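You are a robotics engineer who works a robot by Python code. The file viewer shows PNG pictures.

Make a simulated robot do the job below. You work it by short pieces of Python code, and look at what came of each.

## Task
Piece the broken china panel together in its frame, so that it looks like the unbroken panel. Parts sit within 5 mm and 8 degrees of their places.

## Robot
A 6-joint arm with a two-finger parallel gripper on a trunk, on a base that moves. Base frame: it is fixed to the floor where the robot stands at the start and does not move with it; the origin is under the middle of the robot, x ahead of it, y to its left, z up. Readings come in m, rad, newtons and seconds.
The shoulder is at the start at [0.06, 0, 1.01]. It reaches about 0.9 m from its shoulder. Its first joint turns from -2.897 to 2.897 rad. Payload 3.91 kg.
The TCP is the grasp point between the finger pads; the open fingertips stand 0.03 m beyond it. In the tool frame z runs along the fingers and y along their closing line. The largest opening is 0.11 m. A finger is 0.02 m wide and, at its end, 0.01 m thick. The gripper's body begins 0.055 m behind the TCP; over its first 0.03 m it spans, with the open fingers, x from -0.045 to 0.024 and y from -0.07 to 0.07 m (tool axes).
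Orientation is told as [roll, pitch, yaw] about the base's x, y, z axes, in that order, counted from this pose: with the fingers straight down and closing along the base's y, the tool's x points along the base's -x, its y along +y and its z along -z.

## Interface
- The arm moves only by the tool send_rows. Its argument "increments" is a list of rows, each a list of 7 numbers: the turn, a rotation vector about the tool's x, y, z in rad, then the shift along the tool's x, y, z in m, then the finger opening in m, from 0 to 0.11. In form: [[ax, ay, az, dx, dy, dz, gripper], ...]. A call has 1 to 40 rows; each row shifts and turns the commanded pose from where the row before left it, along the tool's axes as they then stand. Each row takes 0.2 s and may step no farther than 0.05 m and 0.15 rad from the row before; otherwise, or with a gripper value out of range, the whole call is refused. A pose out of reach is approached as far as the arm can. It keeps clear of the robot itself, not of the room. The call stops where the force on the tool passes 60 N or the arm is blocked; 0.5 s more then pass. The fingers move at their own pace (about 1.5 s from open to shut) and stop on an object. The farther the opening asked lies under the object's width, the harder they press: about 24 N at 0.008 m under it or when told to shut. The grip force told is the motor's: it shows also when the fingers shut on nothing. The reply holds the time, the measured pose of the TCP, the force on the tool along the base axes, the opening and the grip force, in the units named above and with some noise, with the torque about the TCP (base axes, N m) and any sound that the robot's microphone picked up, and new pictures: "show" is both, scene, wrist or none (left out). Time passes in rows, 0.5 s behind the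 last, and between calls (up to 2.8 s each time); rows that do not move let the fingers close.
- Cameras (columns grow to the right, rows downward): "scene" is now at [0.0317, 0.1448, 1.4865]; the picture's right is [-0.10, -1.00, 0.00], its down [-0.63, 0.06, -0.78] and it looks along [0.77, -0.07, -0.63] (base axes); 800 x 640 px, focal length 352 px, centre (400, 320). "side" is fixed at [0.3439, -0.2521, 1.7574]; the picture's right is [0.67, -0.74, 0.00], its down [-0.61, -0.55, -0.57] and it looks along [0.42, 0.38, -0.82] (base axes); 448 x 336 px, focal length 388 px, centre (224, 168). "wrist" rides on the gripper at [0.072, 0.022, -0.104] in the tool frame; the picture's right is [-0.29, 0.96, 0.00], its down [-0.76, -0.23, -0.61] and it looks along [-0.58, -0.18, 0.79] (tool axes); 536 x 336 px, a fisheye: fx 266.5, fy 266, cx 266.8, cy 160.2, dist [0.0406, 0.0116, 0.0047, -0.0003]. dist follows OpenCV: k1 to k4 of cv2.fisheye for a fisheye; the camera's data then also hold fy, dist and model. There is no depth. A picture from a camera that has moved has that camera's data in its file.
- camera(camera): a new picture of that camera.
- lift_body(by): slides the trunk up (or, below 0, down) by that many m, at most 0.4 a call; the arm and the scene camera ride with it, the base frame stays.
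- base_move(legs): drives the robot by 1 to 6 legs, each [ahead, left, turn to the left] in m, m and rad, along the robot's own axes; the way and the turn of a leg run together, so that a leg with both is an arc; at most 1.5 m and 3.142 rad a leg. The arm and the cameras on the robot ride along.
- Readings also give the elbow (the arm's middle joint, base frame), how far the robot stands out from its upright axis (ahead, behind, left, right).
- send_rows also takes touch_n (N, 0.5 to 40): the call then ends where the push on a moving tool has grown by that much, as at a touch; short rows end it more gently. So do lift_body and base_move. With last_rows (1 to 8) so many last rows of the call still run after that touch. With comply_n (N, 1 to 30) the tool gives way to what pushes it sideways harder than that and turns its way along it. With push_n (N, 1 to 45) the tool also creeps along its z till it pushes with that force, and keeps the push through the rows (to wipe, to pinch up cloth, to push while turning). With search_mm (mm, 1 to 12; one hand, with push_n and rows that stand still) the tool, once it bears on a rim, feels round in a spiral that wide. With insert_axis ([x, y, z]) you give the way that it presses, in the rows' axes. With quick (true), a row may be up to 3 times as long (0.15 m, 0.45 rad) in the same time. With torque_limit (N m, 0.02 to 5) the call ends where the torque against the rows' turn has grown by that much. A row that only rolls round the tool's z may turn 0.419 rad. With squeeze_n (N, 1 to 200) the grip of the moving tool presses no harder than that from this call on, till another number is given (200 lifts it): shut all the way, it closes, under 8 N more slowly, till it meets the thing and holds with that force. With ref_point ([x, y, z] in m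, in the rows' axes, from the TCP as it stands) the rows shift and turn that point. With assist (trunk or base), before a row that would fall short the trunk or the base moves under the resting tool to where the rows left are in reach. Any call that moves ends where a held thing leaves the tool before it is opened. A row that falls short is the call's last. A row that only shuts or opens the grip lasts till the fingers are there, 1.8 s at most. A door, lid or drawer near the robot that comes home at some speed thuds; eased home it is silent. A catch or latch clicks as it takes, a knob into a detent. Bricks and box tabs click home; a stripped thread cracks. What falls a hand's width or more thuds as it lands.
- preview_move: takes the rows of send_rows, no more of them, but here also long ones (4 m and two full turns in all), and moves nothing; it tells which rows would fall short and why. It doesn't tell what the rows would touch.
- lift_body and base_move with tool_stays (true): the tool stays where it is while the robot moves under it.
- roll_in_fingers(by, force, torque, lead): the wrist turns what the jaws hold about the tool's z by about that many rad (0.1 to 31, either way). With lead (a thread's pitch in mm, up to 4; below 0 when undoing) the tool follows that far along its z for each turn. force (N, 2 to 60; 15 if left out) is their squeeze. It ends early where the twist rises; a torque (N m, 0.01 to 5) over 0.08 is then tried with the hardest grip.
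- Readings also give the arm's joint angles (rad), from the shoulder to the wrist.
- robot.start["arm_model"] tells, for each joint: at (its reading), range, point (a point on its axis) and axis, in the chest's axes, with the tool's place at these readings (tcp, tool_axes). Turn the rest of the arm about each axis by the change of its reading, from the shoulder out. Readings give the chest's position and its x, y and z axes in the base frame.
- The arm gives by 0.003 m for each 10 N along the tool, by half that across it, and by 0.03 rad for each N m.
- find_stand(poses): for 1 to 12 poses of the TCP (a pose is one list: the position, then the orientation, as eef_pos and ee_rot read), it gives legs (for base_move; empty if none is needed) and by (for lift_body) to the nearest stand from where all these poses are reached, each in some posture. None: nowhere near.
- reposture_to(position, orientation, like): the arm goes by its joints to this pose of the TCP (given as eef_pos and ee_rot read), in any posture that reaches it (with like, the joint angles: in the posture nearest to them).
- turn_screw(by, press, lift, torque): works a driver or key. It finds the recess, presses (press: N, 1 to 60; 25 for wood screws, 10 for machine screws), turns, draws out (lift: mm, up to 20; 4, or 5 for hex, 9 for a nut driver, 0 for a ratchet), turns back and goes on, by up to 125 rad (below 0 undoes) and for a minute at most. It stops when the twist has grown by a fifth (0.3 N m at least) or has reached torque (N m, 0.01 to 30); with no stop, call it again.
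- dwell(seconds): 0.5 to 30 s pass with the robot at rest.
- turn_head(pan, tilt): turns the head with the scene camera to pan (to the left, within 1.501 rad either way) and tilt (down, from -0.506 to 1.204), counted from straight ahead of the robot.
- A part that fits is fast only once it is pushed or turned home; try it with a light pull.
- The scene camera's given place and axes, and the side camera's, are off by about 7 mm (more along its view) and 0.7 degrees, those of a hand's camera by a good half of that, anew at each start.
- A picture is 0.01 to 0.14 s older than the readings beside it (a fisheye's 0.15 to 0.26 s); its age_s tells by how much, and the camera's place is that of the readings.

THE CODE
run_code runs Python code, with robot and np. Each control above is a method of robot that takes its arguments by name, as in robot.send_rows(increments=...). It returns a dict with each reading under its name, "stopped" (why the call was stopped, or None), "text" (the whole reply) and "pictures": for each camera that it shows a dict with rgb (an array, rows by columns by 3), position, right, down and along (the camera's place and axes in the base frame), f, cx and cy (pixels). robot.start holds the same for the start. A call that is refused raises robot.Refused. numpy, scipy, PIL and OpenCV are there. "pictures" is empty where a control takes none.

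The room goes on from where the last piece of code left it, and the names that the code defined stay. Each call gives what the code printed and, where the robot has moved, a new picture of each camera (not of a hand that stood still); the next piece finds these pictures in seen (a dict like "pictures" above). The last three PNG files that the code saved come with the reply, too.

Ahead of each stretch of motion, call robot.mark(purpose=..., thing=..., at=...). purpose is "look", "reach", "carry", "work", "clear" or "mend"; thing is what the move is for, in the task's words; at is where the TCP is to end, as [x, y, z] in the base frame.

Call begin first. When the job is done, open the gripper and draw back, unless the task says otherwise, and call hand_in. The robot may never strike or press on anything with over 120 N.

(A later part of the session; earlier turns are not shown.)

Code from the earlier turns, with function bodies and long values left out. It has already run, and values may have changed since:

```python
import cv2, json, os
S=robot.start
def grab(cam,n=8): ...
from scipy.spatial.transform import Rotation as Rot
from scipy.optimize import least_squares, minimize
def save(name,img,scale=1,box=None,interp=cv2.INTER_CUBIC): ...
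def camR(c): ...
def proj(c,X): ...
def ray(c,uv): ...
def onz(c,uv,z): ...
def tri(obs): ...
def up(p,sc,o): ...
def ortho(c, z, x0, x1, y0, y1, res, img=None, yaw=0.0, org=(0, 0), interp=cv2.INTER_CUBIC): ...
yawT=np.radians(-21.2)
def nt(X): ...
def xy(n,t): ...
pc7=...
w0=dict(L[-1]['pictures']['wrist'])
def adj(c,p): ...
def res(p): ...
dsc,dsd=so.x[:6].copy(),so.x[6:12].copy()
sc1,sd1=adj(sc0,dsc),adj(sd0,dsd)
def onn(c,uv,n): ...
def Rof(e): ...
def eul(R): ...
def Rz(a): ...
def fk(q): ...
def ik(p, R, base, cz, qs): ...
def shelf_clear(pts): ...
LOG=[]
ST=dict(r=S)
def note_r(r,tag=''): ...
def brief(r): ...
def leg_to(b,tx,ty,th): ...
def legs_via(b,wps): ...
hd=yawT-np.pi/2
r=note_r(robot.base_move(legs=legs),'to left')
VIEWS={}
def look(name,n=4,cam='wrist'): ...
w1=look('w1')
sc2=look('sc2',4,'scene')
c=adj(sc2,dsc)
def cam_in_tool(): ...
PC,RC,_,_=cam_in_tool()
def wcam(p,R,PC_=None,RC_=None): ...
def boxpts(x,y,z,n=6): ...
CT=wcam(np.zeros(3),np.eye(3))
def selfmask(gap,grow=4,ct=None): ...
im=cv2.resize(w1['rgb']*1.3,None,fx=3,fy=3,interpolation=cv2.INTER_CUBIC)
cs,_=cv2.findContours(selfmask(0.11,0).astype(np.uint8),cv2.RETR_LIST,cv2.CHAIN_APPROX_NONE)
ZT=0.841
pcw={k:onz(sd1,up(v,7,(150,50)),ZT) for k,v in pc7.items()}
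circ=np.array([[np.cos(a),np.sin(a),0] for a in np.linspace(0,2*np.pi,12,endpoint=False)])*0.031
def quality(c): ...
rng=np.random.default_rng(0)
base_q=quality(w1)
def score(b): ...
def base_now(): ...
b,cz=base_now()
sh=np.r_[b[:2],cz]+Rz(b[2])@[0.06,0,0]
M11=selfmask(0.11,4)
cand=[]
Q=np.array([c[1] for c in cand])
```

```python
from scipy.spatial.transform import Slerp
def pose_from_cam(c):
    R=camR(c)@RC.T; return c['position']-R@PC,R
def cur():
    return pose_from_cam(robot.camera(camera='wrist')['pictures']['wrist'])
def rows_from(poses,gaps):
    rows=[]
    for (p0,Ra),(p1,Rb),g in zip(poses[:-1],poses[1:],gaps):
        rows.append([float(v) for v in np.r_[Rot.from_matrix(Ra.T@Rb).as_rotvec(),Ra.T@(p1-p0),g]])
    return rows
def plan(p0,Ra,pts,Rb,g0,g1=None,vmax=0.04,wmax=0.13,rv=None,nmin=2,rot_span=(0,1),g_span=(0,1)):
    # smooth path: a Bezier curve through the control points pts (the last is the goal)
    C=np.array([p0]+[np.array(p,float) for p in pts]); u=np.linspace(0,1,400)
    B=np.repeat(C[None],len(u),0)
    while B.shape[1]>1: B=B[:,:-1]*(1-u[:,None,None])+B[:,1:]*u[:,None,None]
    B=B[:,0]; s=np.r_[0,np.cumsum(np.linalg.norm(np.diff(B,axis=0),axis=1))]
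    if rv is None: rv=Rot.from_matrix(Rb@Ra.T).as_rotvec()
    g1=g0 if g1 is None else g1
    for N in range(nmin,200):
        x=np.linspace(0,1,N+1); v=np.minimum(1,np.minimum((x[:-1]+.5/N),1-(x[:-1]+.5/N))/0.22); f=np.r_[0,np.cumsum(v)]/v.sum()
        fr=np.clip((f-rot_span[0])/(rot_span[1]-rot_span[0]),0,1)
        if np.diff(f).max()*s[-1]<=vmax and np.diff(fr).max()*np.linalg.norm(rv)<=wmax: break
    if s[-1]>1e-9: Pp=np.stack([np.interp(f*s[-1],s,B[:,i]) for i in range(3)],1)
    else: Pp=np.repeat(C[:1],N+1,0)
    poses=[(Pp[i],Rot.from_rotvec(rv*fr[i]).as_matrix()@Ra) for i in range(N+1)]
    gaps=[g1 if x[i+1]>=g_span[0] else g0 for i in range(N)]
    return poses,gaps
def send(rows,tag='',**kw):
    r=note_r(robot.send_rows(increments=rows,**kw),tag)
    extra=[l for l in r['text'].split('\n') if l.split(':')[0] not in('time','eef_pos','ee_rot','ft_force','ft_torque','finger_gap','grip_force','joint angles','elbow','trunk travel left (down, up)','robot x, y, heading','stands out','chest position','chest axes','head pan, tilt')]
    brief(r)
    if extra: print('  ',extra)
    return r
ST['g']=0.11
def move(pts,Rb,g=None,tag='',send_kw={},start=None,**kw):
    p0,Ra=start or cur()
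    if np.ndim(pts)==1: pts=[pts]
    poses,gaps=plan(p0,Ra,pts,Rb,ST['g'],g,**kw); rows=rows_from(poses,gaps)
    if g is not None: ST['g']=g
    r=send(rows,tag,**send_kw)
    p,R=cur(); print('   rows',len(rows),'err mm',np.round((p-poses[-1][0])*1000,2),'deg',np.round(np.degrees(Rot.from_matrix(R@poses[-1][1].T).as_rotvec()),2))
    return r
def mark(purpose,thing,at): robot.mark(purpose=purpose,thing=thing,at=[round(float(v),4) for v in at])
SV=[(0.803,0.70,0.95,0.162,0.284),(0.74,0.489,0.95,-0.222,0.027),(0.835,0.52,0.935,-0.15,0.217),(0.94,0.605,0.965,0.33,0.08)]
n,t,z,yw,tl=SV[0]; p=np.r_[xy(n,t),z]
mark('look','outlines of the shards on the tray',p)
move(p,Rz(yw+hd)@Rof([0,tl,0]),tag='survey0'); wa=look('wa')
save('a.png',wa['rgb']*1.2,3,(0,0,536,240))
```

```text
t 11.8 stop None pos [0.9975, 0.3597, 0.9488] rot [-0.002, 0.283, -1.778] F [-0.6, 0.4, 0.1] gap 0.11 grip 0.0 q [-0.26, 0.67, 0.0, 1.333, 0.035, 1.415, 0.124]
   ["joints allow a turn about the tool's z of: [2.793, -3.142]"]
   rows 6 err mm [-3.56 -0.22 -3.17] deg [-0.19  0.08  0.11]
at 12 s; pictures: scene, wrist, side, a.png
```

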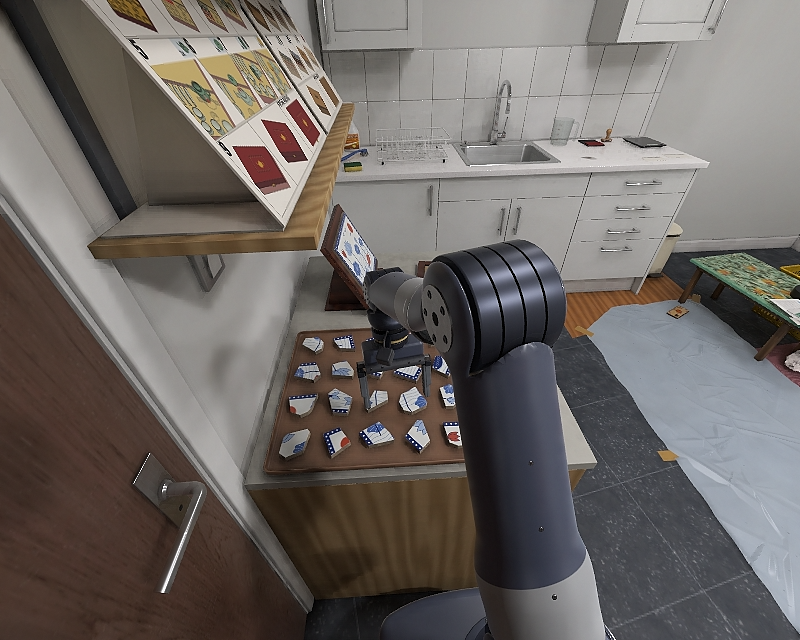

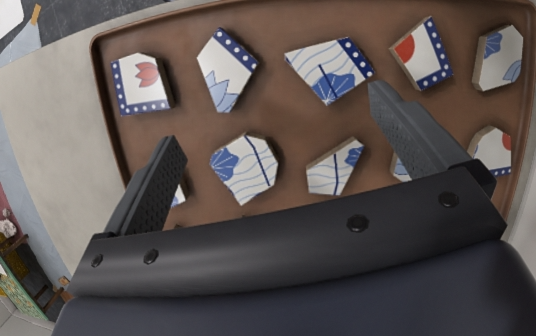

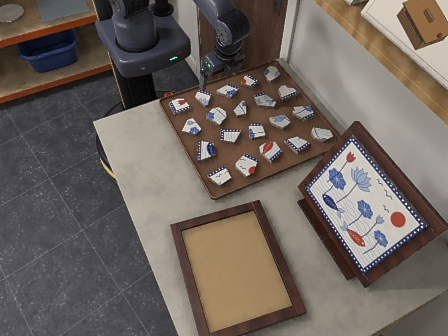

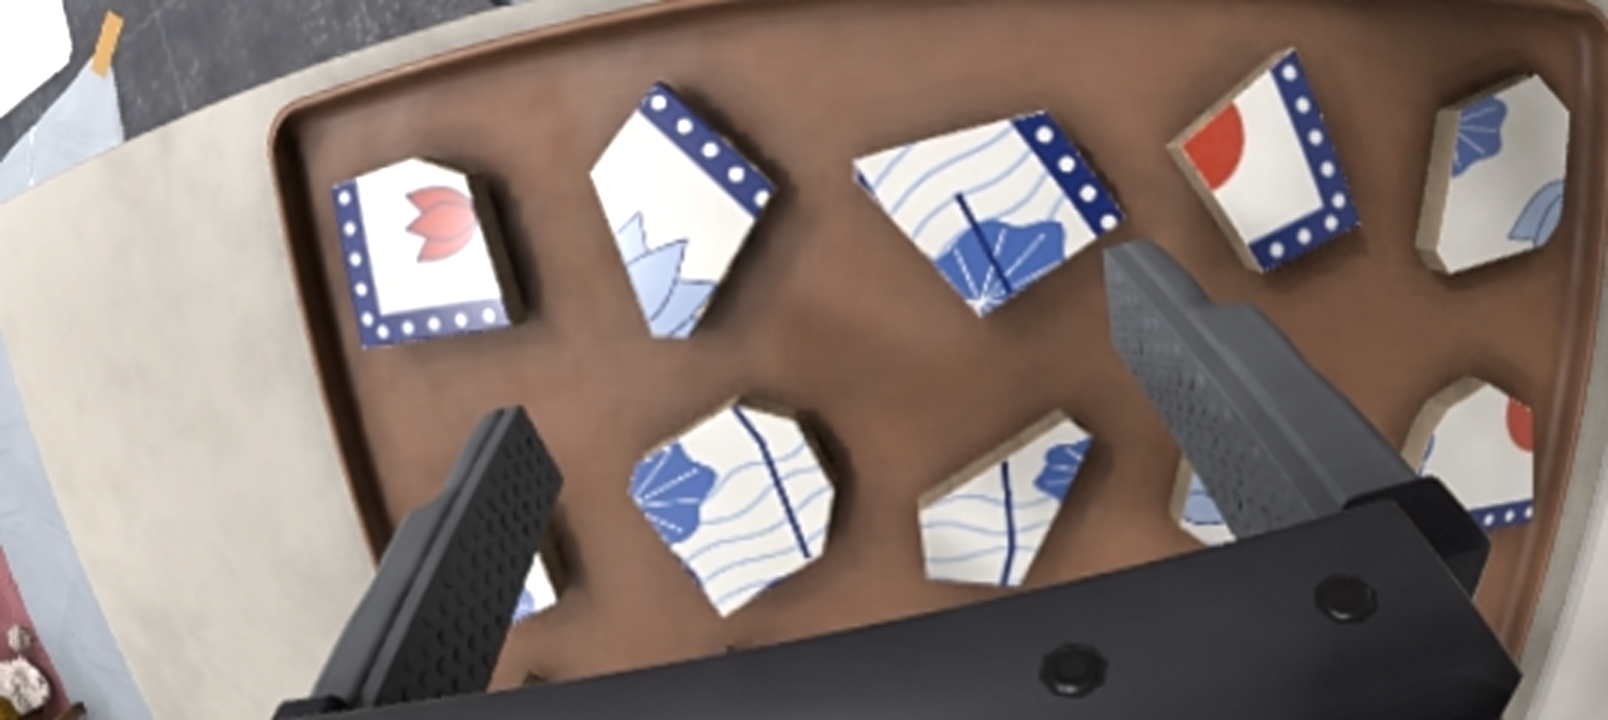

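```python
p0,Ra=pose_from_cam(w1); n,t,z,yw,tl=SV[0]; p=np.r_[xy(n,t),z]
poses,gaps=plan(p0,Ra,[p],Rz(yw+hd)@Rof([0,tl,0]),0.11); rows=np.array(rows_from(poses,gaps))
for fr in (0,0.5,1):
    pp,R=p0.copy(),Ra.copy()
    for r_ in rows:
        pp=pp+R@Rot.from_rotvec(r_[:3]*fr).as_matrix()@r_[3:6]; R=R@Rot.from_rotvec(r_[:3]).as_matrix()
    print(fr,np.round((pp-p)*1000,2))
print('meas',np.round((pose_from_cam(wa)[0]-p)*1000,2),np.round((wa['eef']-p)*1000,2), np.round((p0-w1['eef'])*1000,2))
print(ST['r']['text'])
print(robot.camera(camera='scene')['pictures']['scene']['position'],sc2['position'])
print(ST['r']['pictures'].keys())
for k in seen: print(k,seen[k]['position'])
print(wa['position'])
```

```text
0 [0. 0. 0.]
0.5 [ 2.48  3.58 -3.31]
1 [ 4.94  7.28 -6.5 ]
meas [-3.56 -0.22 -3.17] [-4.29 -2.54 -1.2 ] [-0.9   0.32  0.37]
time: 11.8
eef_pos: [0.9975, 0.3597, 0.9488]
ee_rot: [-0.002, 0.283, -1.778]
ft_force: [-0.6, 0.4, 0.1]
ft_torque: [0.0, 0.03, 0.0]
finger_gap: 0.11
grip_force: 0.0
joint angles: [-0.26, 0.67, 0.0, 1.333, 0.035, 1.415, 0.124]
elbow: [1.0065, 0.5965, 1.3132]
joints allow a turn about the tool's z of: [2.793, -3.142]
trunk travel left (down, up): [-0.45, 0.14]
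robot x, y, heading: [1.0394, 0.8608, -1.905]
stands out: [0.595, 0.296, 0.296, 0.296]
chest position: [1.0422, 0.8552, 1.0093]
chest axes: [[-0.3274, -0.9449, -0.0008], [0.9449, -0.3274, -0.0007], [0.0004, -0.001, 1.0]]
head pan, tilt: [-0.096, 0.684]
[1.168  0.7784 1.4865] [1.1674 0.7796 1.4866]
dict_keys([])
scene [1.168  0.7784 1.4865]
wrist [1.0279 0.3968 1.0672]
side [ 0.3439 -0.2521  1.7574]
[1.0279 0.3968 1.0672]
at 12 s; pictures: none, as the robot has not moved
```

```python
for i,nm in ((1,'wb'),(2,'wc'),(3,'wd')):
    n,t,z,yw,tl=SV[i]; p=np.r_[xy(n,t),z]
    mark('look','outlines of the shards on the tray',p)
    r=move(p,Rz(yw+hd)@Rof([0,tl,0]),tag='survey%d'%i)
    if r['stopped']: break
    w=look(nm); print(np.round((w['eef']-pose_from_cam(w)[0])*1000,2), r['trunk travel left (down, up)'],r['chest position'])
    save('abc'[i-1]+'.png',w['rgb']*1.2,3,(0,0,536,240))
```

```text
t 13.7 stop None pos [0.869, 0.1859, 0.9524] rot [-0.005, 0.035, -2.165] F [0.0, -0.4, -0.4] gap 0.11 grip 0.1 q [-0.087, 1.072, 0.0, 0.564, 0.007, 1.541, 0.347]
   ["joints allow a turn about the tool's z of: [2.618, -3.316]"]
   rows 7 err mm [ 2.11 -1.08  2.  ] deg [ 0.54 -0.2  -0.11]
[ 0.14 -1.32  0.4 ] [-0.45, 0.14] [1.0419, 0.8549, 1.0093]
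t 14.7 stop None pos [0.9683, 0.1842, 0.9371] rot [-0.005, 0.208, -2.095] F [0.3, 0.0, 0.7] gap 0.11 grip 0.1 q [-0.22, 1.157, 0.0, 0.459, 0.079, 1.716, 0.414]
   ["joints allow a turn about the tool's z of: [2.443, -3.316]"]
   rows 3 err mm [0.9  2.24 1.16] deg [-0.49  0.52 -0.16]
[ 0.87 -0.89  0.94] [-0.45, 0.14] [1.0421, 0.8548, 1.0094]
t 16.2 stop None pos [1.0953, 0.2228, 0.9655] rot [0.007, 0.083, -1.609] F [0.5, -0.1, -0.1] gap 0.11 grip 0.1 q [-0.452, 0.918, 0.0, 0.815, 0.021, 1.489, 0.155]
   ["joints allow a turn about the tool's z of: [2.793, -3.142]"]
   rows 5 err mm [ 0.93 -1.01 -0.08] deg [ 0.26 -0.5   0.06]
[-0.8  -0.32  0.58] [-0.45, 0.14] [1.0425, 0.855, 1.0093]
at 16 s; pictures: scene, wrist, side, a.png, b.png, c.png
```

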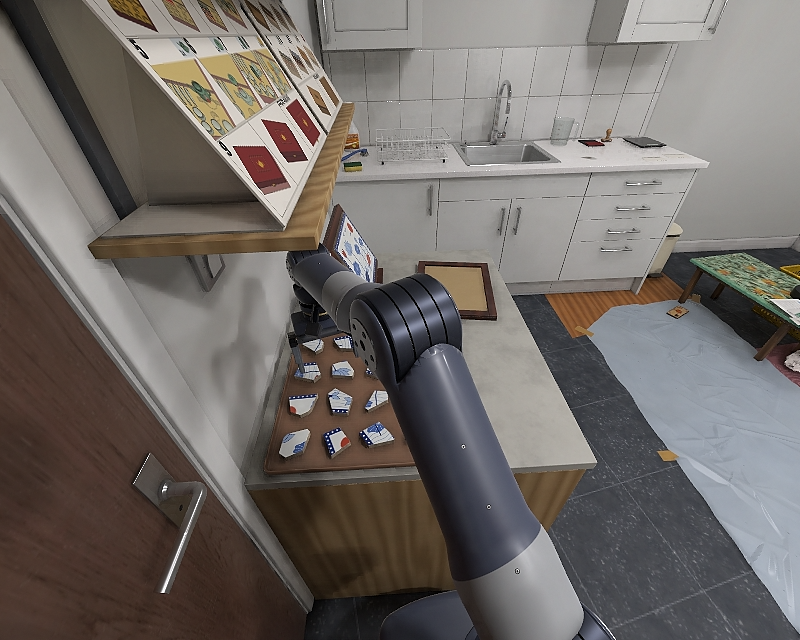

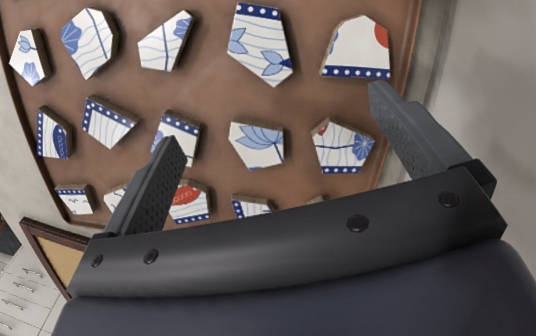

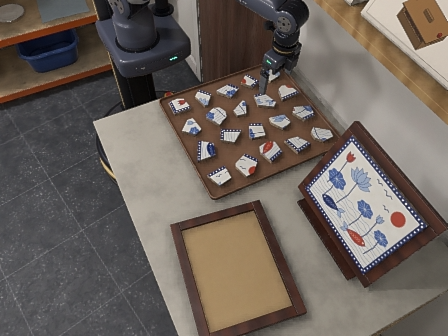

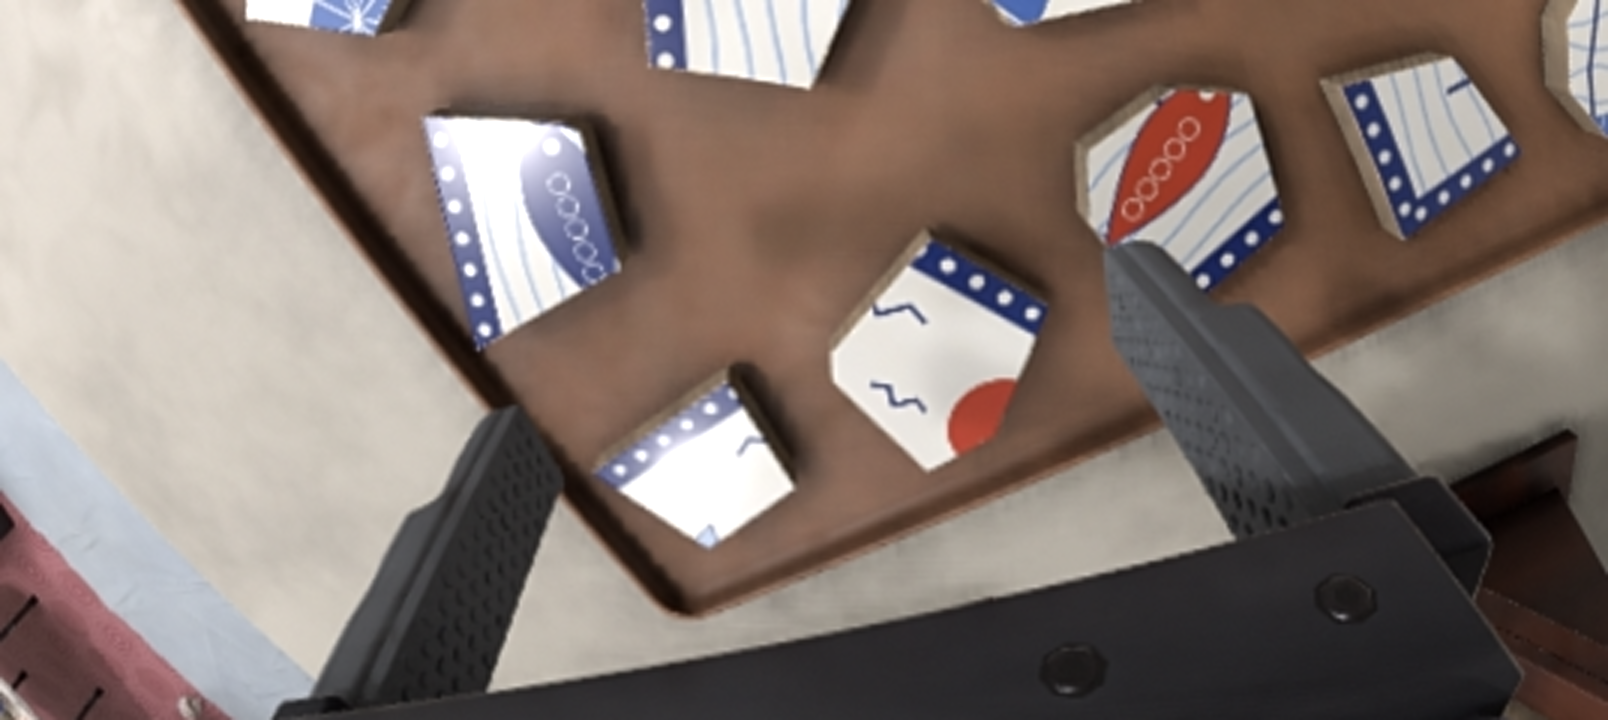

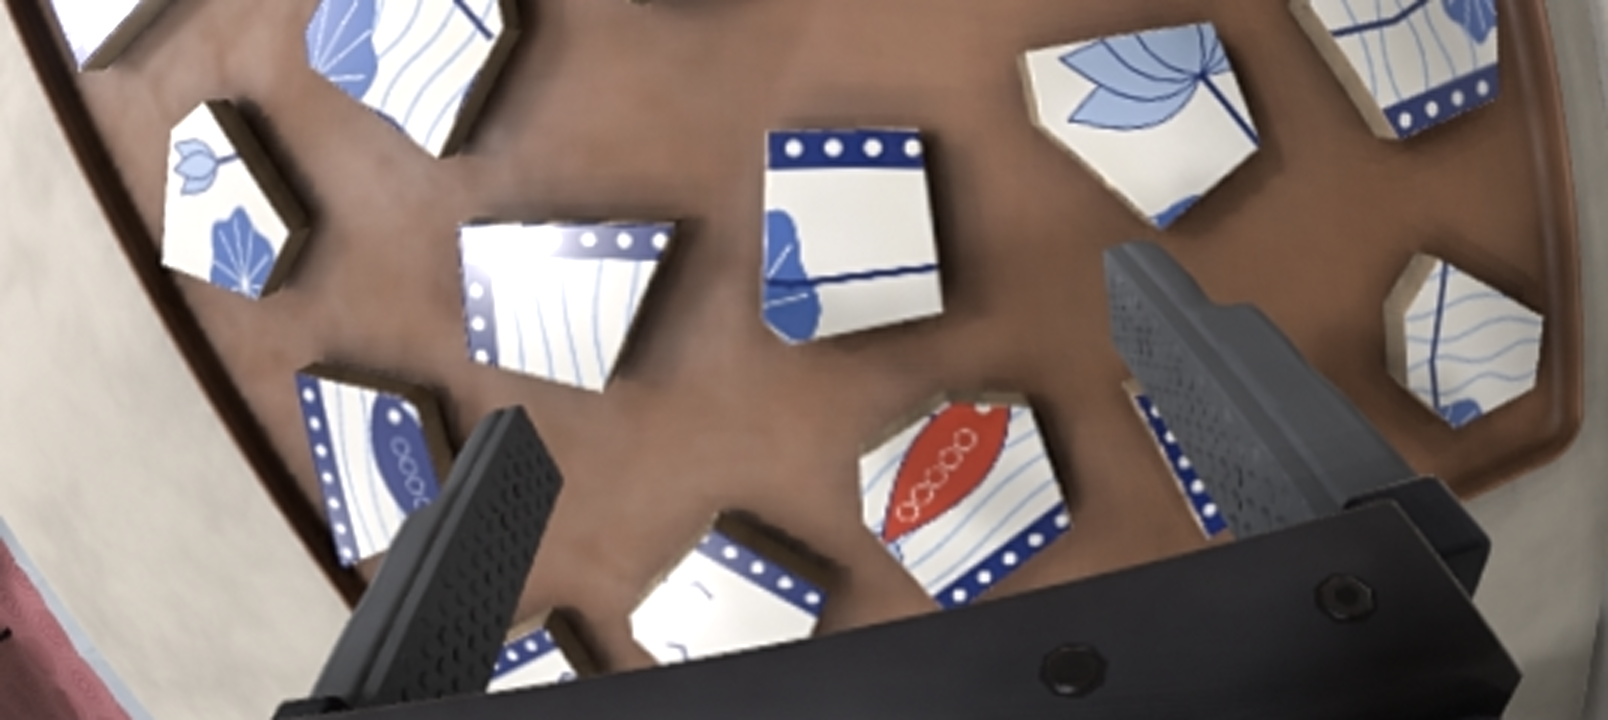

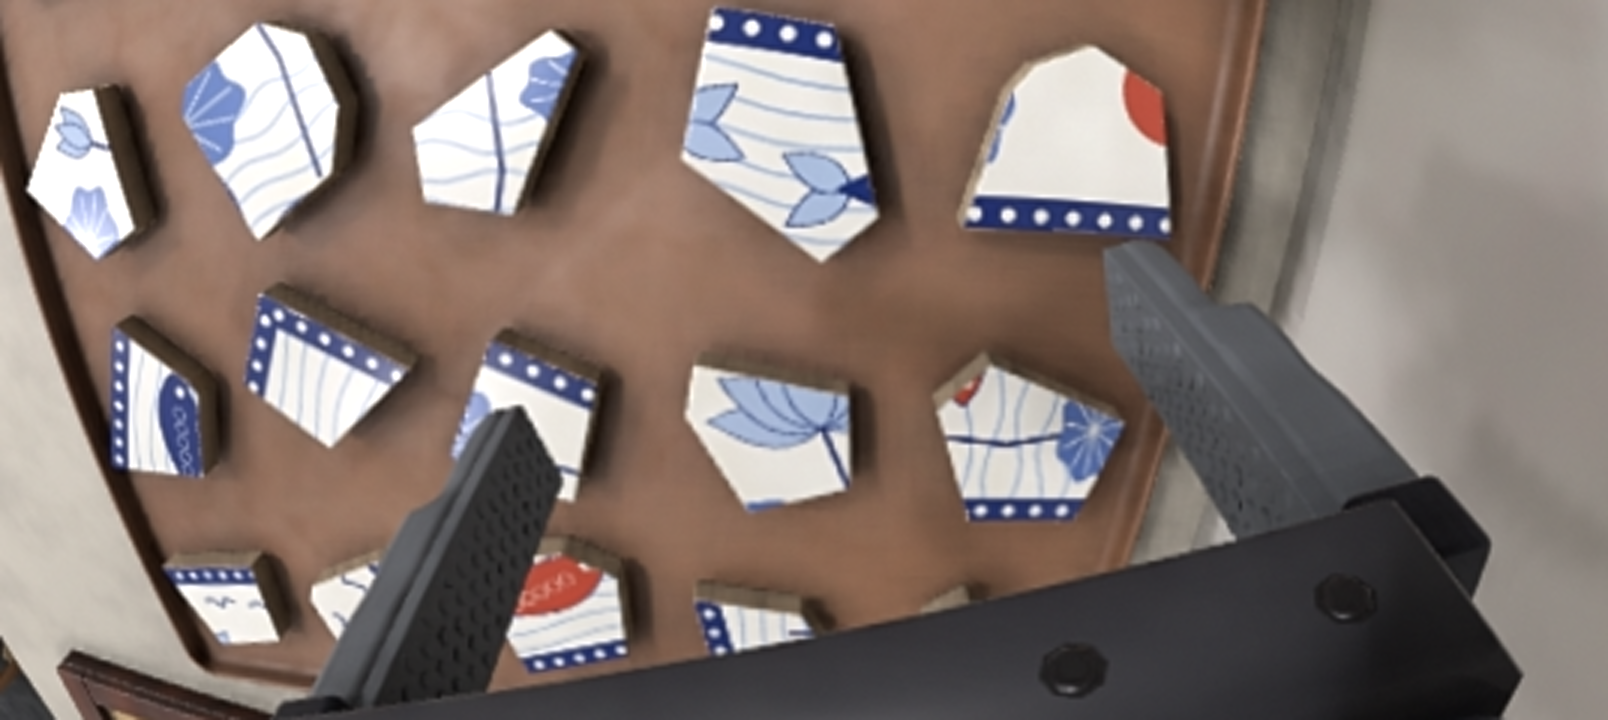

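```python
PCn,RCn,sdv,nn=cam_in_tool(); print(PCn,sdv,nn)
SVN=['w1','wa','wb','wc','wd']
def patch(c,ctr,z,half=0.045,res=0.0003,yaw=0.,mask=None):
    im=ortho(c,z,-half,half,-half,half,res,yaw=yaw,org=ctr)
    if mask is None: return im
    m=ortho(c,z,-half,half,-half,half,res,img=(~mask).astype(np.float32),yaw=yaw,org=ctr,interp=cv2.INTER_LINEAR)>0.99
    return im,m
def pix2w(ctr,uv,half=0.045,res=0.0003):
    uv=np.asarray(uv,float); return np.stack([ctr[0]+half-uv[...,1]*res,ctr[1]+half-uv[...,0]*res],-1)
def w2pix(ctr,X,half=0.045,res=0.0003):
    X=np.asarray(X,float); return np.stack([(ctr[1]+half-X[...,1])/res,(ctr[0]+half-X[...,0])/res],-1)
ims=[]
for nm in SVN[1:]:
    c=VIEWS[nm]; im=ortho(c,ZT,0.6,1.08,0.37,0.81,0.0006,yaw=yawT); m=ortho(c,ZT,0.6,1.08,0.37,0.81,0.0006,img=(~M11).astype(np.float32),yaw=yawT,interp=cv2.INTER_LINEAR)
    ims.append((im,m>0.99))
tot=sum(i*m[...,None] for i,m in ims)/np.maximum(sum(m*1. for i,m in ims),1)[...,None]
save('a.png',tot*1.2,1.5)
```

```text
[ 0.07244153  0.02152414 -0.10381065] [0.00072704 0.00090576 0.00099073] 6
at 16 s; pictures: a.png
```

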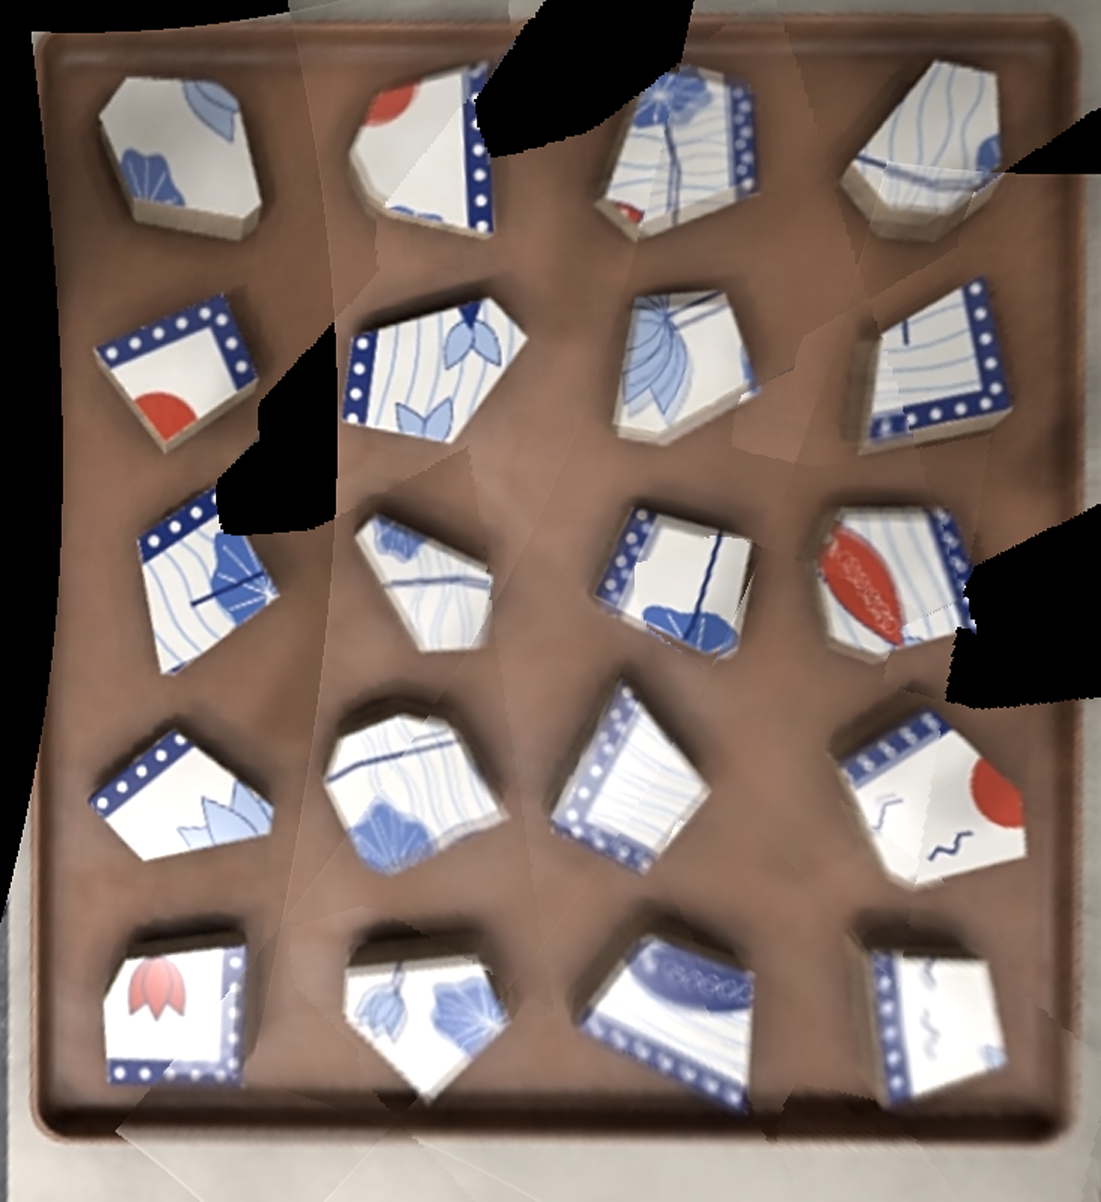

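```python
init={4:[(125,77),(205,78),(240,105),(260,200),(243,216),(135,201),(100,116)],
9:[(487,62),(493,232),(385,205),(362,182),(351,152),(373,92)],
14:[(672,66),(752,85),(757,188),(640,224),(603,195),(655,78)],
19:[(938,62),(997,72),(1000,170),(935,215),(880,205),(852,162)],
3:[(95,350),(222,293),(257,378),(165,442)],
8:[(350,332),(488,297),(528,338),(452,442),(343,425)],
13:[(635,295),(724,292),(757,392),(660,437),(617,428)],
18:[(983,277),(1010,407),(868,443),(878,320)],
2:[(137,540),(225,485),(278,597),(175,671),(162,675)],
7:[(372,515),(490,578),(478,650),(422,652),(355,533)],
12:[(635,507),(753,540),(738,637),(720,655),(597,597)],
17:[(840,507),(945,507),(975,625),(885,650),(832,635),(818,560)],
1:[(88,803),(175,730),(272,805),(273,833),(145,862)],
6:[(400,713),(440,720),(460,735),(508,818),(390,875),(352,850),(326,780),(350,733)],
11:[(625,677),(712,790),(645,872),(552,825)],
16:[(838,765),(930,708),(1022,785),(1027,855),(912,885),(885,872)],
0:[(130,953),(245,945),(243,1087),(108,1085),(105,1000)],
5:[(345,967),(475,957),(510,1022),(428,1103),(345,1008)],
10:[(650,935),(752,975),(748,1112),(580,1022),(635,945)],
15:[(868,950),(985,960),(1005,1067),(890,1105)]}
def area(P): return 0.5*np.sum(P[:,0]*np.roll(P[:,1],-1)-P[:,1]*np.roll(P[:,0],-1))
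def centroid(P):
    Q_=np.roll(P,-1,0); c=P[:,0]*Q_[:,1]-P[:,1]*Q_[:,0]; return ((P+Q_)*c[:,None]).sum(0)/(3*c.sum())
POLY={}
for k,v in init.items():
    v=np.array(v,float); P_=np.array([xy(1.08-b_*0.0004,0.81-a_*0.0004) for a_,b_ in v])
    POLY[k]=P_ if area(P_)>0 else P_[::-1]
HE=np.zeros(6)
def wc_(c): return adj(c,HE)
def feat(im):
    g=np.log(im[...,0]*0.7+im[...,1]*0.3+20); return g.astype(np.float32)
def hp(g,m,s1=1.5,s2=12):
    m=m.astype(np.float32)
    f=lambda s:cv2.GaussianBlur(g*m,(0,0),s)/np.maximum(cv2.GaussianBlur(m,(0,0),s),1e-3)
    return (f(s1)-f(s2))*m
def pmask(P,ctr,er,half=0.045,res=0.0003):
    n=int(round(2*half/res)); m=np.zeros((n,n),np.uint8)
    cv2.fillPoly(m,[np.round(w2pix(ctr,P,half,res)*16).astype(np.int32)],1,shift=4)
    if er>0: m=cv2.distanceTransform(m,cv2.DIST_L2,5)>er/res
    elif er<0: m=cv2.distanceTransform(1-m,cv2.DIST_L2,5)<-er/res
    return m>0
def getpatch(nm,k,z):
    c=wc_(VIEWS[nm]); ctr=centroid(POLY[k]); im,m=patch(c,ctr,z,mask=selfmask(VIEWS[nm]['gap'],4) | BORD)
    return im[:300,:300],m[:300,:300]
BORD=np.ones((336,536),bool); BORD[2:-2,2:-2]=False
def match_all(z,rad=16):
    out=[]
    for k in range(20):
        ctr=centroid(POLY[k]); pm=pmask(POLY[k],ctr,0.0015); L={}
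        for nm in SVN:
            im,m=getpatch(nm,k,z); fr=(m&pm).sum()/pm.sum()
            if fr>0.6: L[nm]=(im,m,fr)
        names=list(L)
        for i,a in enumerate(names):
            for b_ in names[i+1:]:
                ma=pm&(cv2.erode(L[a][1].astype(np.uint8),np.ones((9,9)))>0)&(cv2.erode(L[b_][1].astype(np.uint8),np.ones((2*rad+1,2*rad+1)))>0)
                if ma.sum()<0.4*pm.sum(): continue
                A=hp(feat(L[a][0]),L[a][1],2,8); B=hp(feat(L[b_][0]),L[b_][1],2,8)
                cc=cv2.matchTemplate(B,A[rad:-rad,rad:-rad],cv2.TM_CCOEFF_NORMED,mask=ma[rad:-rad,rad:-rad].astype(np.float32))
                iy,ix=np.unravel_index(np.argmax(cc),cc.shape)
                if min(iy,ix)<1 or max(iy,ix)>=2*rad or cc.max()<0.7: continue
                sub=lambda a_,b__,c_:0.5*(a_-c_)/(a_-2*b__+c_)
                d=np.array([ix+sub(*cc[iy,ix-1:ix+2])-rad,iy+sub(*cc[iy-1:iy+2,ix])-rad])
                w=(A**2)*ma; yy,xx=np.mgrid[:300,:300]; c0=np.array([(w*xx).sum(),(w*yy).sum()])/w.sum()
                ua=proj(wc_(VIEWS[a]),np.r_[pix2w(ctr,c0),z]); ub=proj(wc_(VIEWS[b_]),np.r_[pix2w(ctr,c0+d),z])
                out.append((k,a,ua,b_,ub,cc.max(),d*0.3))
    return out
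def solve_he(ms,perview=0):
    def f(p):
        cs={nm:adj(adj(VIEWS[nm],p[:6]),p[7+6*i:13+6*i]) if perview else adj(VIEWS[nm],p[:6]) for i,nm in enumerate(SVN)}
        r=[(onz(cs[a],ua,p[6])-onz(cs[b_],ub,p[6]))[:2]/0.0002 for k,a,ua,b_,ub,cc,d in ms]
        return np.r_[np.ravel(r),p[:3]/0.006,p[3:6]/0.004,p[7:]/np.tile([0.001]*3+[0.0007]*3,len(SVN)) if perview else []]
    s=least_squares(f,np.r_[HE,ZT,np.zeros(6*len(SVN) if perview else 0)],loss='soft_l1',x_scale=0.001)
    cov=np.linalg.inv(s.jac.T@s.jac)
    return s,np.sqrt(np.diag(cov))
for it in range(2):
    ms=match_all(ZT,16 if it==0 else 8); s,sd=solve_he(ms); HE=s.x[:6].copy(); ZT=s.x[6]
    rr=s.fun[:2*len(ms)]*0.2
    print(len(ms),np.round(s.x,4),np.round(sd,4),'rms mm',np.sqrt(np.mean(rr**2)),np.median(abs(rr)))
s2,sd2_=solve_he(ms,1); rr=s2.fun[:2*len(ms)]*0.2; print(np.round(s2.x[:7],4),np.round(s2.x[7:].reshape(-1,6),4),np.sqrt(np.mean(rr**2)),np.median(abs(rr)))
```

```text
code17:32: RuntimeWarning: invalid value encountered in log
  g=np.log(im[...,0]*0.7+im[...,1]*0.3+20); return g.astype(np.float32)
17 [-3.400e-03  6.400e-03 -8.800e-03 -1.200e-03 -2.300e-03 -6.000e-04
  8.434e-01] [0.0013 0.0008 0.001  0.0007 0.0009 0.0006 0.0007] rms mm 1.4441933085820058 0.39695284550270854
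13 [ 0.0045  0.0034 -0.0037 -0.0046 -0.0018  0.0036  0.8387] [0.0012 0.0007 0.0012 0.0008 0.0006 0.0007 0.0007] rms mm 0.4553935241893967 0.21815868360908208
[ 3.700e-03 -1.400e-03 -7.800e-03 -1.000e-03  1.000e-04  2.400e-03
  8.406e-01] [[-0.0006  0.0004 -0.0011  0.0003 -0.     -0.0001]
 [ 0.0003 -0.0005  0.0004 -0.0008 -0.0002  0.0001]
 [-0.0003 -0.0001  0.0001  0.      0.0002 -0.0003]
 [ 0.     -0.      0.     -0.     -0.     -0.    ]
 [ 0.0007  0.0001  0.0001  0.0002  0.      0.0003]] 0.08145978480801797 0.04808223154711966
at 16 s; pictures: none, as the robot has not moved
```

```python
def feat(im):
    return np.log(np.clip(im[...,0]*0.7+im[...,1]*0.3,0,255)+20).astype(np.float32)
HE=np.zeros(6); ZT=0.841
for it in range(2):
    ms=match_all(ZT,16 if it==0 else 10); s2,sd2_=solve_he(ms,1); HE=s2.x[:6].copy(); ZT=s2.x[6]
    rr=s2.fun[:2*len(ms)]*0.2; print(len(ms),np.round(s2.x[:7],4),np.round(sd2_[:7],4),'\n',np.round(s2.x[7:].reshape(-1,6),4),np.sqrt(np.mean(rr**2)),np.median(abs(rr)))
    s,sd=solve_he(ms); rr=s.fun[:2*len(ms)]*0.2
    print(np.round(s.x,4),np.round(sd,4),'rms mm',np.sqrt(np.mean(rr**2)),np.median(abs(rr)))
for m,r1,r2 in zip(ms,(s.fun[:2*len(ms)]*0.2).reshape(-1,2),(s2.fun[:2*len(ms)]*0.2).reshape(-1,2)): print(m[0],m[1],m[3],round(m[5],2),np.round(r1,2),np.round(r2,2))
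```

```text
17 [ 3.800e-03 -4.000e-04 -9.200e-03  9.000e-04  1.800e-03  1.300e-03
  8.422e-01] [0.0021 0.0018 0.003  0.0022 0.0025 0.0028 0.003 ] 
 [[-0.0005  0.0004 -0.0009  0.0003  0.     -0.0001]
 [ 0.0003 -0.0004  0.0004 -0.0008 -0.0004 -0.0002]
 [ 0.0001  0.0001  0.0004  0.0007 -0.0005 -0.0008]
 [-0.0006 -0.0003 -0.     -0.0014  0.0025  0.0013]
 [ 0.0007  0.0002 -0.0002  0.0005  0.0001  0.0002]] 0.06972567668976125 0.0441338059976315
[-3.400e-03  6.400e-03 -8.800e-03 -1.200e-03 -2.300e-03 -6.000e-04
  8.434e-01] [0.0013 0.0008 0.001  0.0007 0.0009 0.0006 0.0007] rms mm 1.4441933749174238 0.3969533476121459
15 [ 0.0037 -0.001  -0.0101  0.0009  0.001   0.0013  0.8417] [0.0021 0.0018 0.0029 0.0022 0.0023 0.0028 0.003 ] 
 [[-0.0004  0.0002 -0.0009  0.0003  0.0001 -0.0001]
 [ 0.0003 -0.0003  0.0005 -0.0009 -0.0004  0.    ]
 [ 0.      0.      0.0003  0.0004 -0.0003 -0.0006]
 [-0.0003 -0.0002 -0.0003 -0.0007  0.0036  0.0002]
 [ 0.0005  0.0002  0.      0.0005 -0.0001  0.0005]] 0.07805712665114296 0.03632387107660451
[ 3.000e-03  6.000e-04 -8.500e-03 -3.000e-04 -1.600e-03  4.200e-03
  8.385e-01] [0.0012 0.0008 0.001  0.0006 0.0006 0.0007 0.0008] rms mm 0.8501901845605917 0.3375923529643221
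0 w1 wa 0.91 [-0.86  0.31] [-0.01 -0.04]
1 w1 wa 0.93 [-0.84  0.18] [0.01 0.03]
3 w1 wa 0.96 [-0.92 -0.23] [ 0.03 -0.03]
4 w1 wa 0.92 [-1.03 -0.38] [-0.01 -0.02]
5 w1 wd 0.84 [-0.08  0.38] [-0.02  0.01]
6 w1 wa 0.92 [-0.94  0.3 ] [-0.04  0.14]
6 w1 wd 0.91 [0.03 0.09] [-0.06 -0.03]
6 wa wc 0.93 [-3.37 -1.32] [-0.07 -0.01]
6 wa wd 0.94 [ 0.99 -0.11] [-0.01 -0.07]
7 wa wd 0.92 [ 1.25 -0.04] [0.08 0.11]
9 w1 wd 0.9 [ 0.37 -0.7 ] [-0.02 -0.08]
10 wb wd 0.75 [-0.41 -0.62] [-0.2  -0.16]
11 w1 wd 0.86 [0.19 0.09] [0.12 0.06]
15 wb wd 0.8 [ 0.04 -0.07] [0.07 0.16]
17 wb wd 0.93 [-0.07  0.13] [ 0.03 -0.  ]
at 16 s; pictures: none, as the robot has not moved
```

```python
d=grab('wrist',6); 
print(d['position'],VIEWS['wd']['position'],d['along'],VIEWS['wd']['along'],d['age_s'],VIEWS['wd']['age_s'])
g0=cv2.cvtColor(VIEWS['wd']['rgb'],cv2.COLOR_RGB2GRAY); 
for im in d['all'][:2]+[seen['wrist']['rgb'].astype(np.float32)]:
    g1=cv2.cvtColor(im,cv2.COLOR_RGB2GRAY)
    print(cv2.phaseCorrelate(g0[0:128,200:360].copy(),g1[0:128,200:360].copy()),np.abs(g0-g1).mean())
print([ (l[0],l[1]['time']) for l in LOG])
```

```text
[1.1194 0.285  1.0754] [1.1194 0.285  1.0754] [-0.1902 -0.5053 -0.8418] [-0.1902 -0.5053 -0.8418] 0.237 0.237
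((0.015188105148553177, -0.00724329215276498), 1.0006809543818236) 2.538166
((-0.002926879980321928, 0.002015043915932324), 0.9982222850434482) 6.1874623
((-7.725284699233725e-05, -0.004042970169393811), 0.996180659160018) 7.0959206
[('to left', 9.5), ('survey0', 11.8), ('survey1', 13.7), ('survey2', 14.7), ('survey3', 16.2)]
at 16 s; pictures: none, as the robot has not moved
```

```python
DV={nm:s2.x[7+6*i:13+6*i].copy() for i,nm in enumerate(SVN)}
def vc(nm): 
    c=adj(VIEWS[nm],HE)
    return adj(c,DV[nm]) if nm in DV else c
def getpatch(nm,k,z):
    im,m=patch(vc(nm),centroid(POLY[k]),z,mask=selfmask(VIEWS[nm]['gap'],5)|BORD)
    return im[:300,:300],m[:300,:300]
sub=lambda a_,b__,c_:0.5*(a_-c_)/(a_-2*b__+c_)
def match_feats(z,rad=7,hw=18):
    out=[]
    for k in range(20):
        ctr=centroid(POLY[k]); pm=pmask(POLY[k],ctr,0.0012); L={}
        for nm in SVN:
            im,m=getpatch(nm,k,z)
            if (m&pm).sum()/pm.sum()>0.15: L[nm]=(hp(feat(im),m,2.2,9),m)
        names=list(L)
        for i,a in enumerate(names):
            for b_ in names[i+1:]:
                ok=cv2.erode((L[a][1]&L[b_][1]).astype(np.uint8),np.ones((2*(rad+hw)-7,)*2))>0
                ok&=pmask(POLY[k],ctr,0.004)
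                ok[:rad+hw+1]=0;ok[-rad-hw-1:]=0;ok[:,:rad+hw+1]=0;ok[:,-rad-hw-1:]=0
                if ok.sum()<10: continue
                fs=cv2.goodFeaturesToTrack(L[a][0]*pm,5,0.15,35,mask=ok.astype(np.uint8),blockSize=21)
                if fs is None: continue
                for x,y in fs[:,0].astype(int):
                    T=L[a][0][y-hw:y+hw+1,x-hw:x+hw+1]; mm=pm[y-hw:y+hw+1,x-hw:x+hw+1].astype(np.float32)
                    cc=cv2.matchTemplate(L[b_][0][y-hw-rad:y+hw+rad+1,x-hw-rad:x+hw+rad+1],T,cv2.TM_CCOEFF_NORMED,mask=mm)
                    iy,ix=np.unravel_index(np.argmax(cc),cc.shape)
                    if min(iy,ix)<1 or max(iy,ix)>=2*rad or not cc.max()>0.85: continue
                    d=np.array([ix+sub(*cc[iy,ix-1:ix+2])-rad,iy+sub(*cc[iy-1:iy+2,ix])-rad]); c0=np.array([x,y],float)
                    out.append((k,a,proj(vc(a),np.r_[pix2w(ctr,c0),z]),b_,proj(vc(b_),np.r_[pix2w(ctr,c0+d),z]),cc.max(),d*0.3))
    return out
sig={'w1':0.5,'wa':1.2,'wb':1.2,'wc':2.5,'wd':1.2}
def solve2(ms):
    grp={}
    for m in ms: grp.setdefault((m[1],m[3]),[]).append(np.r_[m[2],m[4]])
    grp={k:np.array(v) for k,v in grp.items()}
    pri=np.concatenate([np.array([0.001]*3+[0.0007]*3)*sig[nm] for nm in SVN])
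    def f(p):
        cs={nm:adj(adj(VIEWS[nm],p[:6]),p[7+6*i:13+6*i]) for i,nm in enumerate(SVN)}
        r=[((onz(cs[a],v[:,:2],p[6])-onz(cs[b_],v[:,2:],p[6]))[:,:2]/0.0002).ravel() for (a,b_),v in grp.items()]
        return np.r_[np.concatenate(r),p[:3]/0.006,p[3:6]/0.004,p[7:]/pri]
    s=least_squares(f,np.r_[HE,ZT,np.concatenate([DV[n] for n in SVN])],loss='soft_l1',x_scale=0.001)
    print({k:len(v) for k,v in grp.items()})
    return s,np.sqrt(np.diag(np.linalg.inv(s.jac.T@s.jac)))
for it in range(3):
    ms=match_feats(ZT,12 if it==0 else 6); s,sd=solve2(ms); HE=s.x[:6].copy(); ZT=s.x[6]; DV={nm:s.x[7+6*i:13+6*i].copy() for i,nm in enumerate(SVN)}
    rr=s.fun[:2*len(ms)]*0.2; print(len(ms),np.round(s.x[:7],4),np.round(sd[:7],4),np.sqrt(np.mean(rr**2)),np.median(abs(rr)))
print(np.round(s.x[7:].reshape(-1,6),4))
def viewq(nm,k):
    c=vc(nm); P_=np.c_[POLY[k],np.full(len(POLY[k]),ZT)]; ctr=np.r_[centroid(POLY[k]),ZT]
    pts=np.concatenate([np.linspace(ctr,p,6) for p in np.r_[P_,(P_+np.roll(P_,1,0))/2]]); u=np.round(proj(c,pts)).astype(int)
    ok=(u[:,0]>1)&(u[:,0]<534)&(u[:,1]>1)&(u[:,1]<334); ok&=~selfmask(VIEWS[nm]['gap'],0)[np.clip(u[:,1],0,335),np.clip(u[:,0],0,535)]
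    d=ctr-c['position']; dist=np.linalg.norm(d); return ok.mean()**8*0.266/dist*(-d[2]/dist)
def sheet(ks,name,draw=True):
    tiles=[]
    for k in ks:
        nm=max(SVN,key=lambda n:viewq(n,k)); ctr=centroid(POLY[k]); im=patch(vc(nm),ctr,ZT,0.042,0.0002)[:420,:420]*1.15
        im=np.clip(im,0,255).astype(np.uint8).copy()
        for i,p in enumerate(w2pix(ctr,POLY[k],0.042,0.0002)):
            if draw: cv2.circle(im,tuple(np.round(p).astype(int)),2,(0,255,0),-1); cv2.putText(im,str(i),tuple(np.round(p+(p-210)*0.1).astype(int)),0,0.5,(255,255,0))
        cv2.putText(im,'%d %s'%(k,nm),(5,20),0,0.7,(0,255,255),2); tiles.append(im)
    while len(tiles)%4: tiles.append(np.zeros_like(tiles[0]))
    save(name,np.vstack([np.hstack(tiles[i:i+4]) for i in range(0,len(tiles),4)]))
sheet(range(0,8),'a.png');sheet(range(8,16),'b.png');sheet(range(16,20),'c.png')
```

```text
{('w1', 'wa'): 23, ('w1', 'wc'): 5, ('w1', 'wd'): 16, ('wc', 'wd'): 24, ('wa', 'wc'): 2, ('wa', 'wd'): 10, ('wb', 'wc'): 4, ('wb', 'wd'): 8}
92 [ 2.300e-03 -5.000e-04 -1.150e-02  3.000e-04  2.000e-04  1.800e-03
  8.413e-01] [0.0013 0.0014 0.0021 0.0021 0.0024 0.0028 0.003 ] 0.18965881870463855 0.10407242244833692
{('w1', 'wa'): 22, ('w1', 'wc'): 7, ('w1', 'wd'): 15, ('wc', 'wd'): 22, ('wa', 'wc'): 3, ('wa', 'wd'): 8, ('wb', 'wc'): 6, ('wb', 'wd'): 10}
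93 [ 2.200e-03 -4.000e-04 -1.110e-02  3.000e-04  5.000e-04  1.500e-03
  8.418e-01] [0.0014 0.0014 0.0021 0.0021 0.0024 0.0027 0.0029] 0.1973061070248697 0.09320276527249871
{('w1', 'wa'): 22, ('w1', 'wc'): 6, ('w1', 'wd'): 15, ('wc', 'wd'): 22, ('wa', 'wc'): 3, ('wa', 'wd'): 8, ('wb', 'wc'): 6, ('wb', 'wd'): 9}
91 [ 2.200e-03 -6.000e-04 -1.130e-02  3.000e-04  4.000e-04  1.600e-03
  8.417e-01] [0.0014 0.0014 0.0021 0.0021 0.0023 0.0028 0.0029] 0.19915421410601067 0.08900565908686459
[[-0.0004  0.0001 -0.0001  0.0001 -0.      0.    ]
 [ 0.001  -0.0009  0.0009 -0.0011 -0.0002 -0.    ]
 [ 0.0002  0.0005 -0.0003  0.0001  0.     -0.0008]
 [-0.0006 -0.0002  0.001  -0.0022  0.0026  0.0016]
 [ 0.0022 -0.0005 -0.0003  0.0004 -0.0001  0.0003]]
at 16 s; pictures: a.png, b.png, c.png
```

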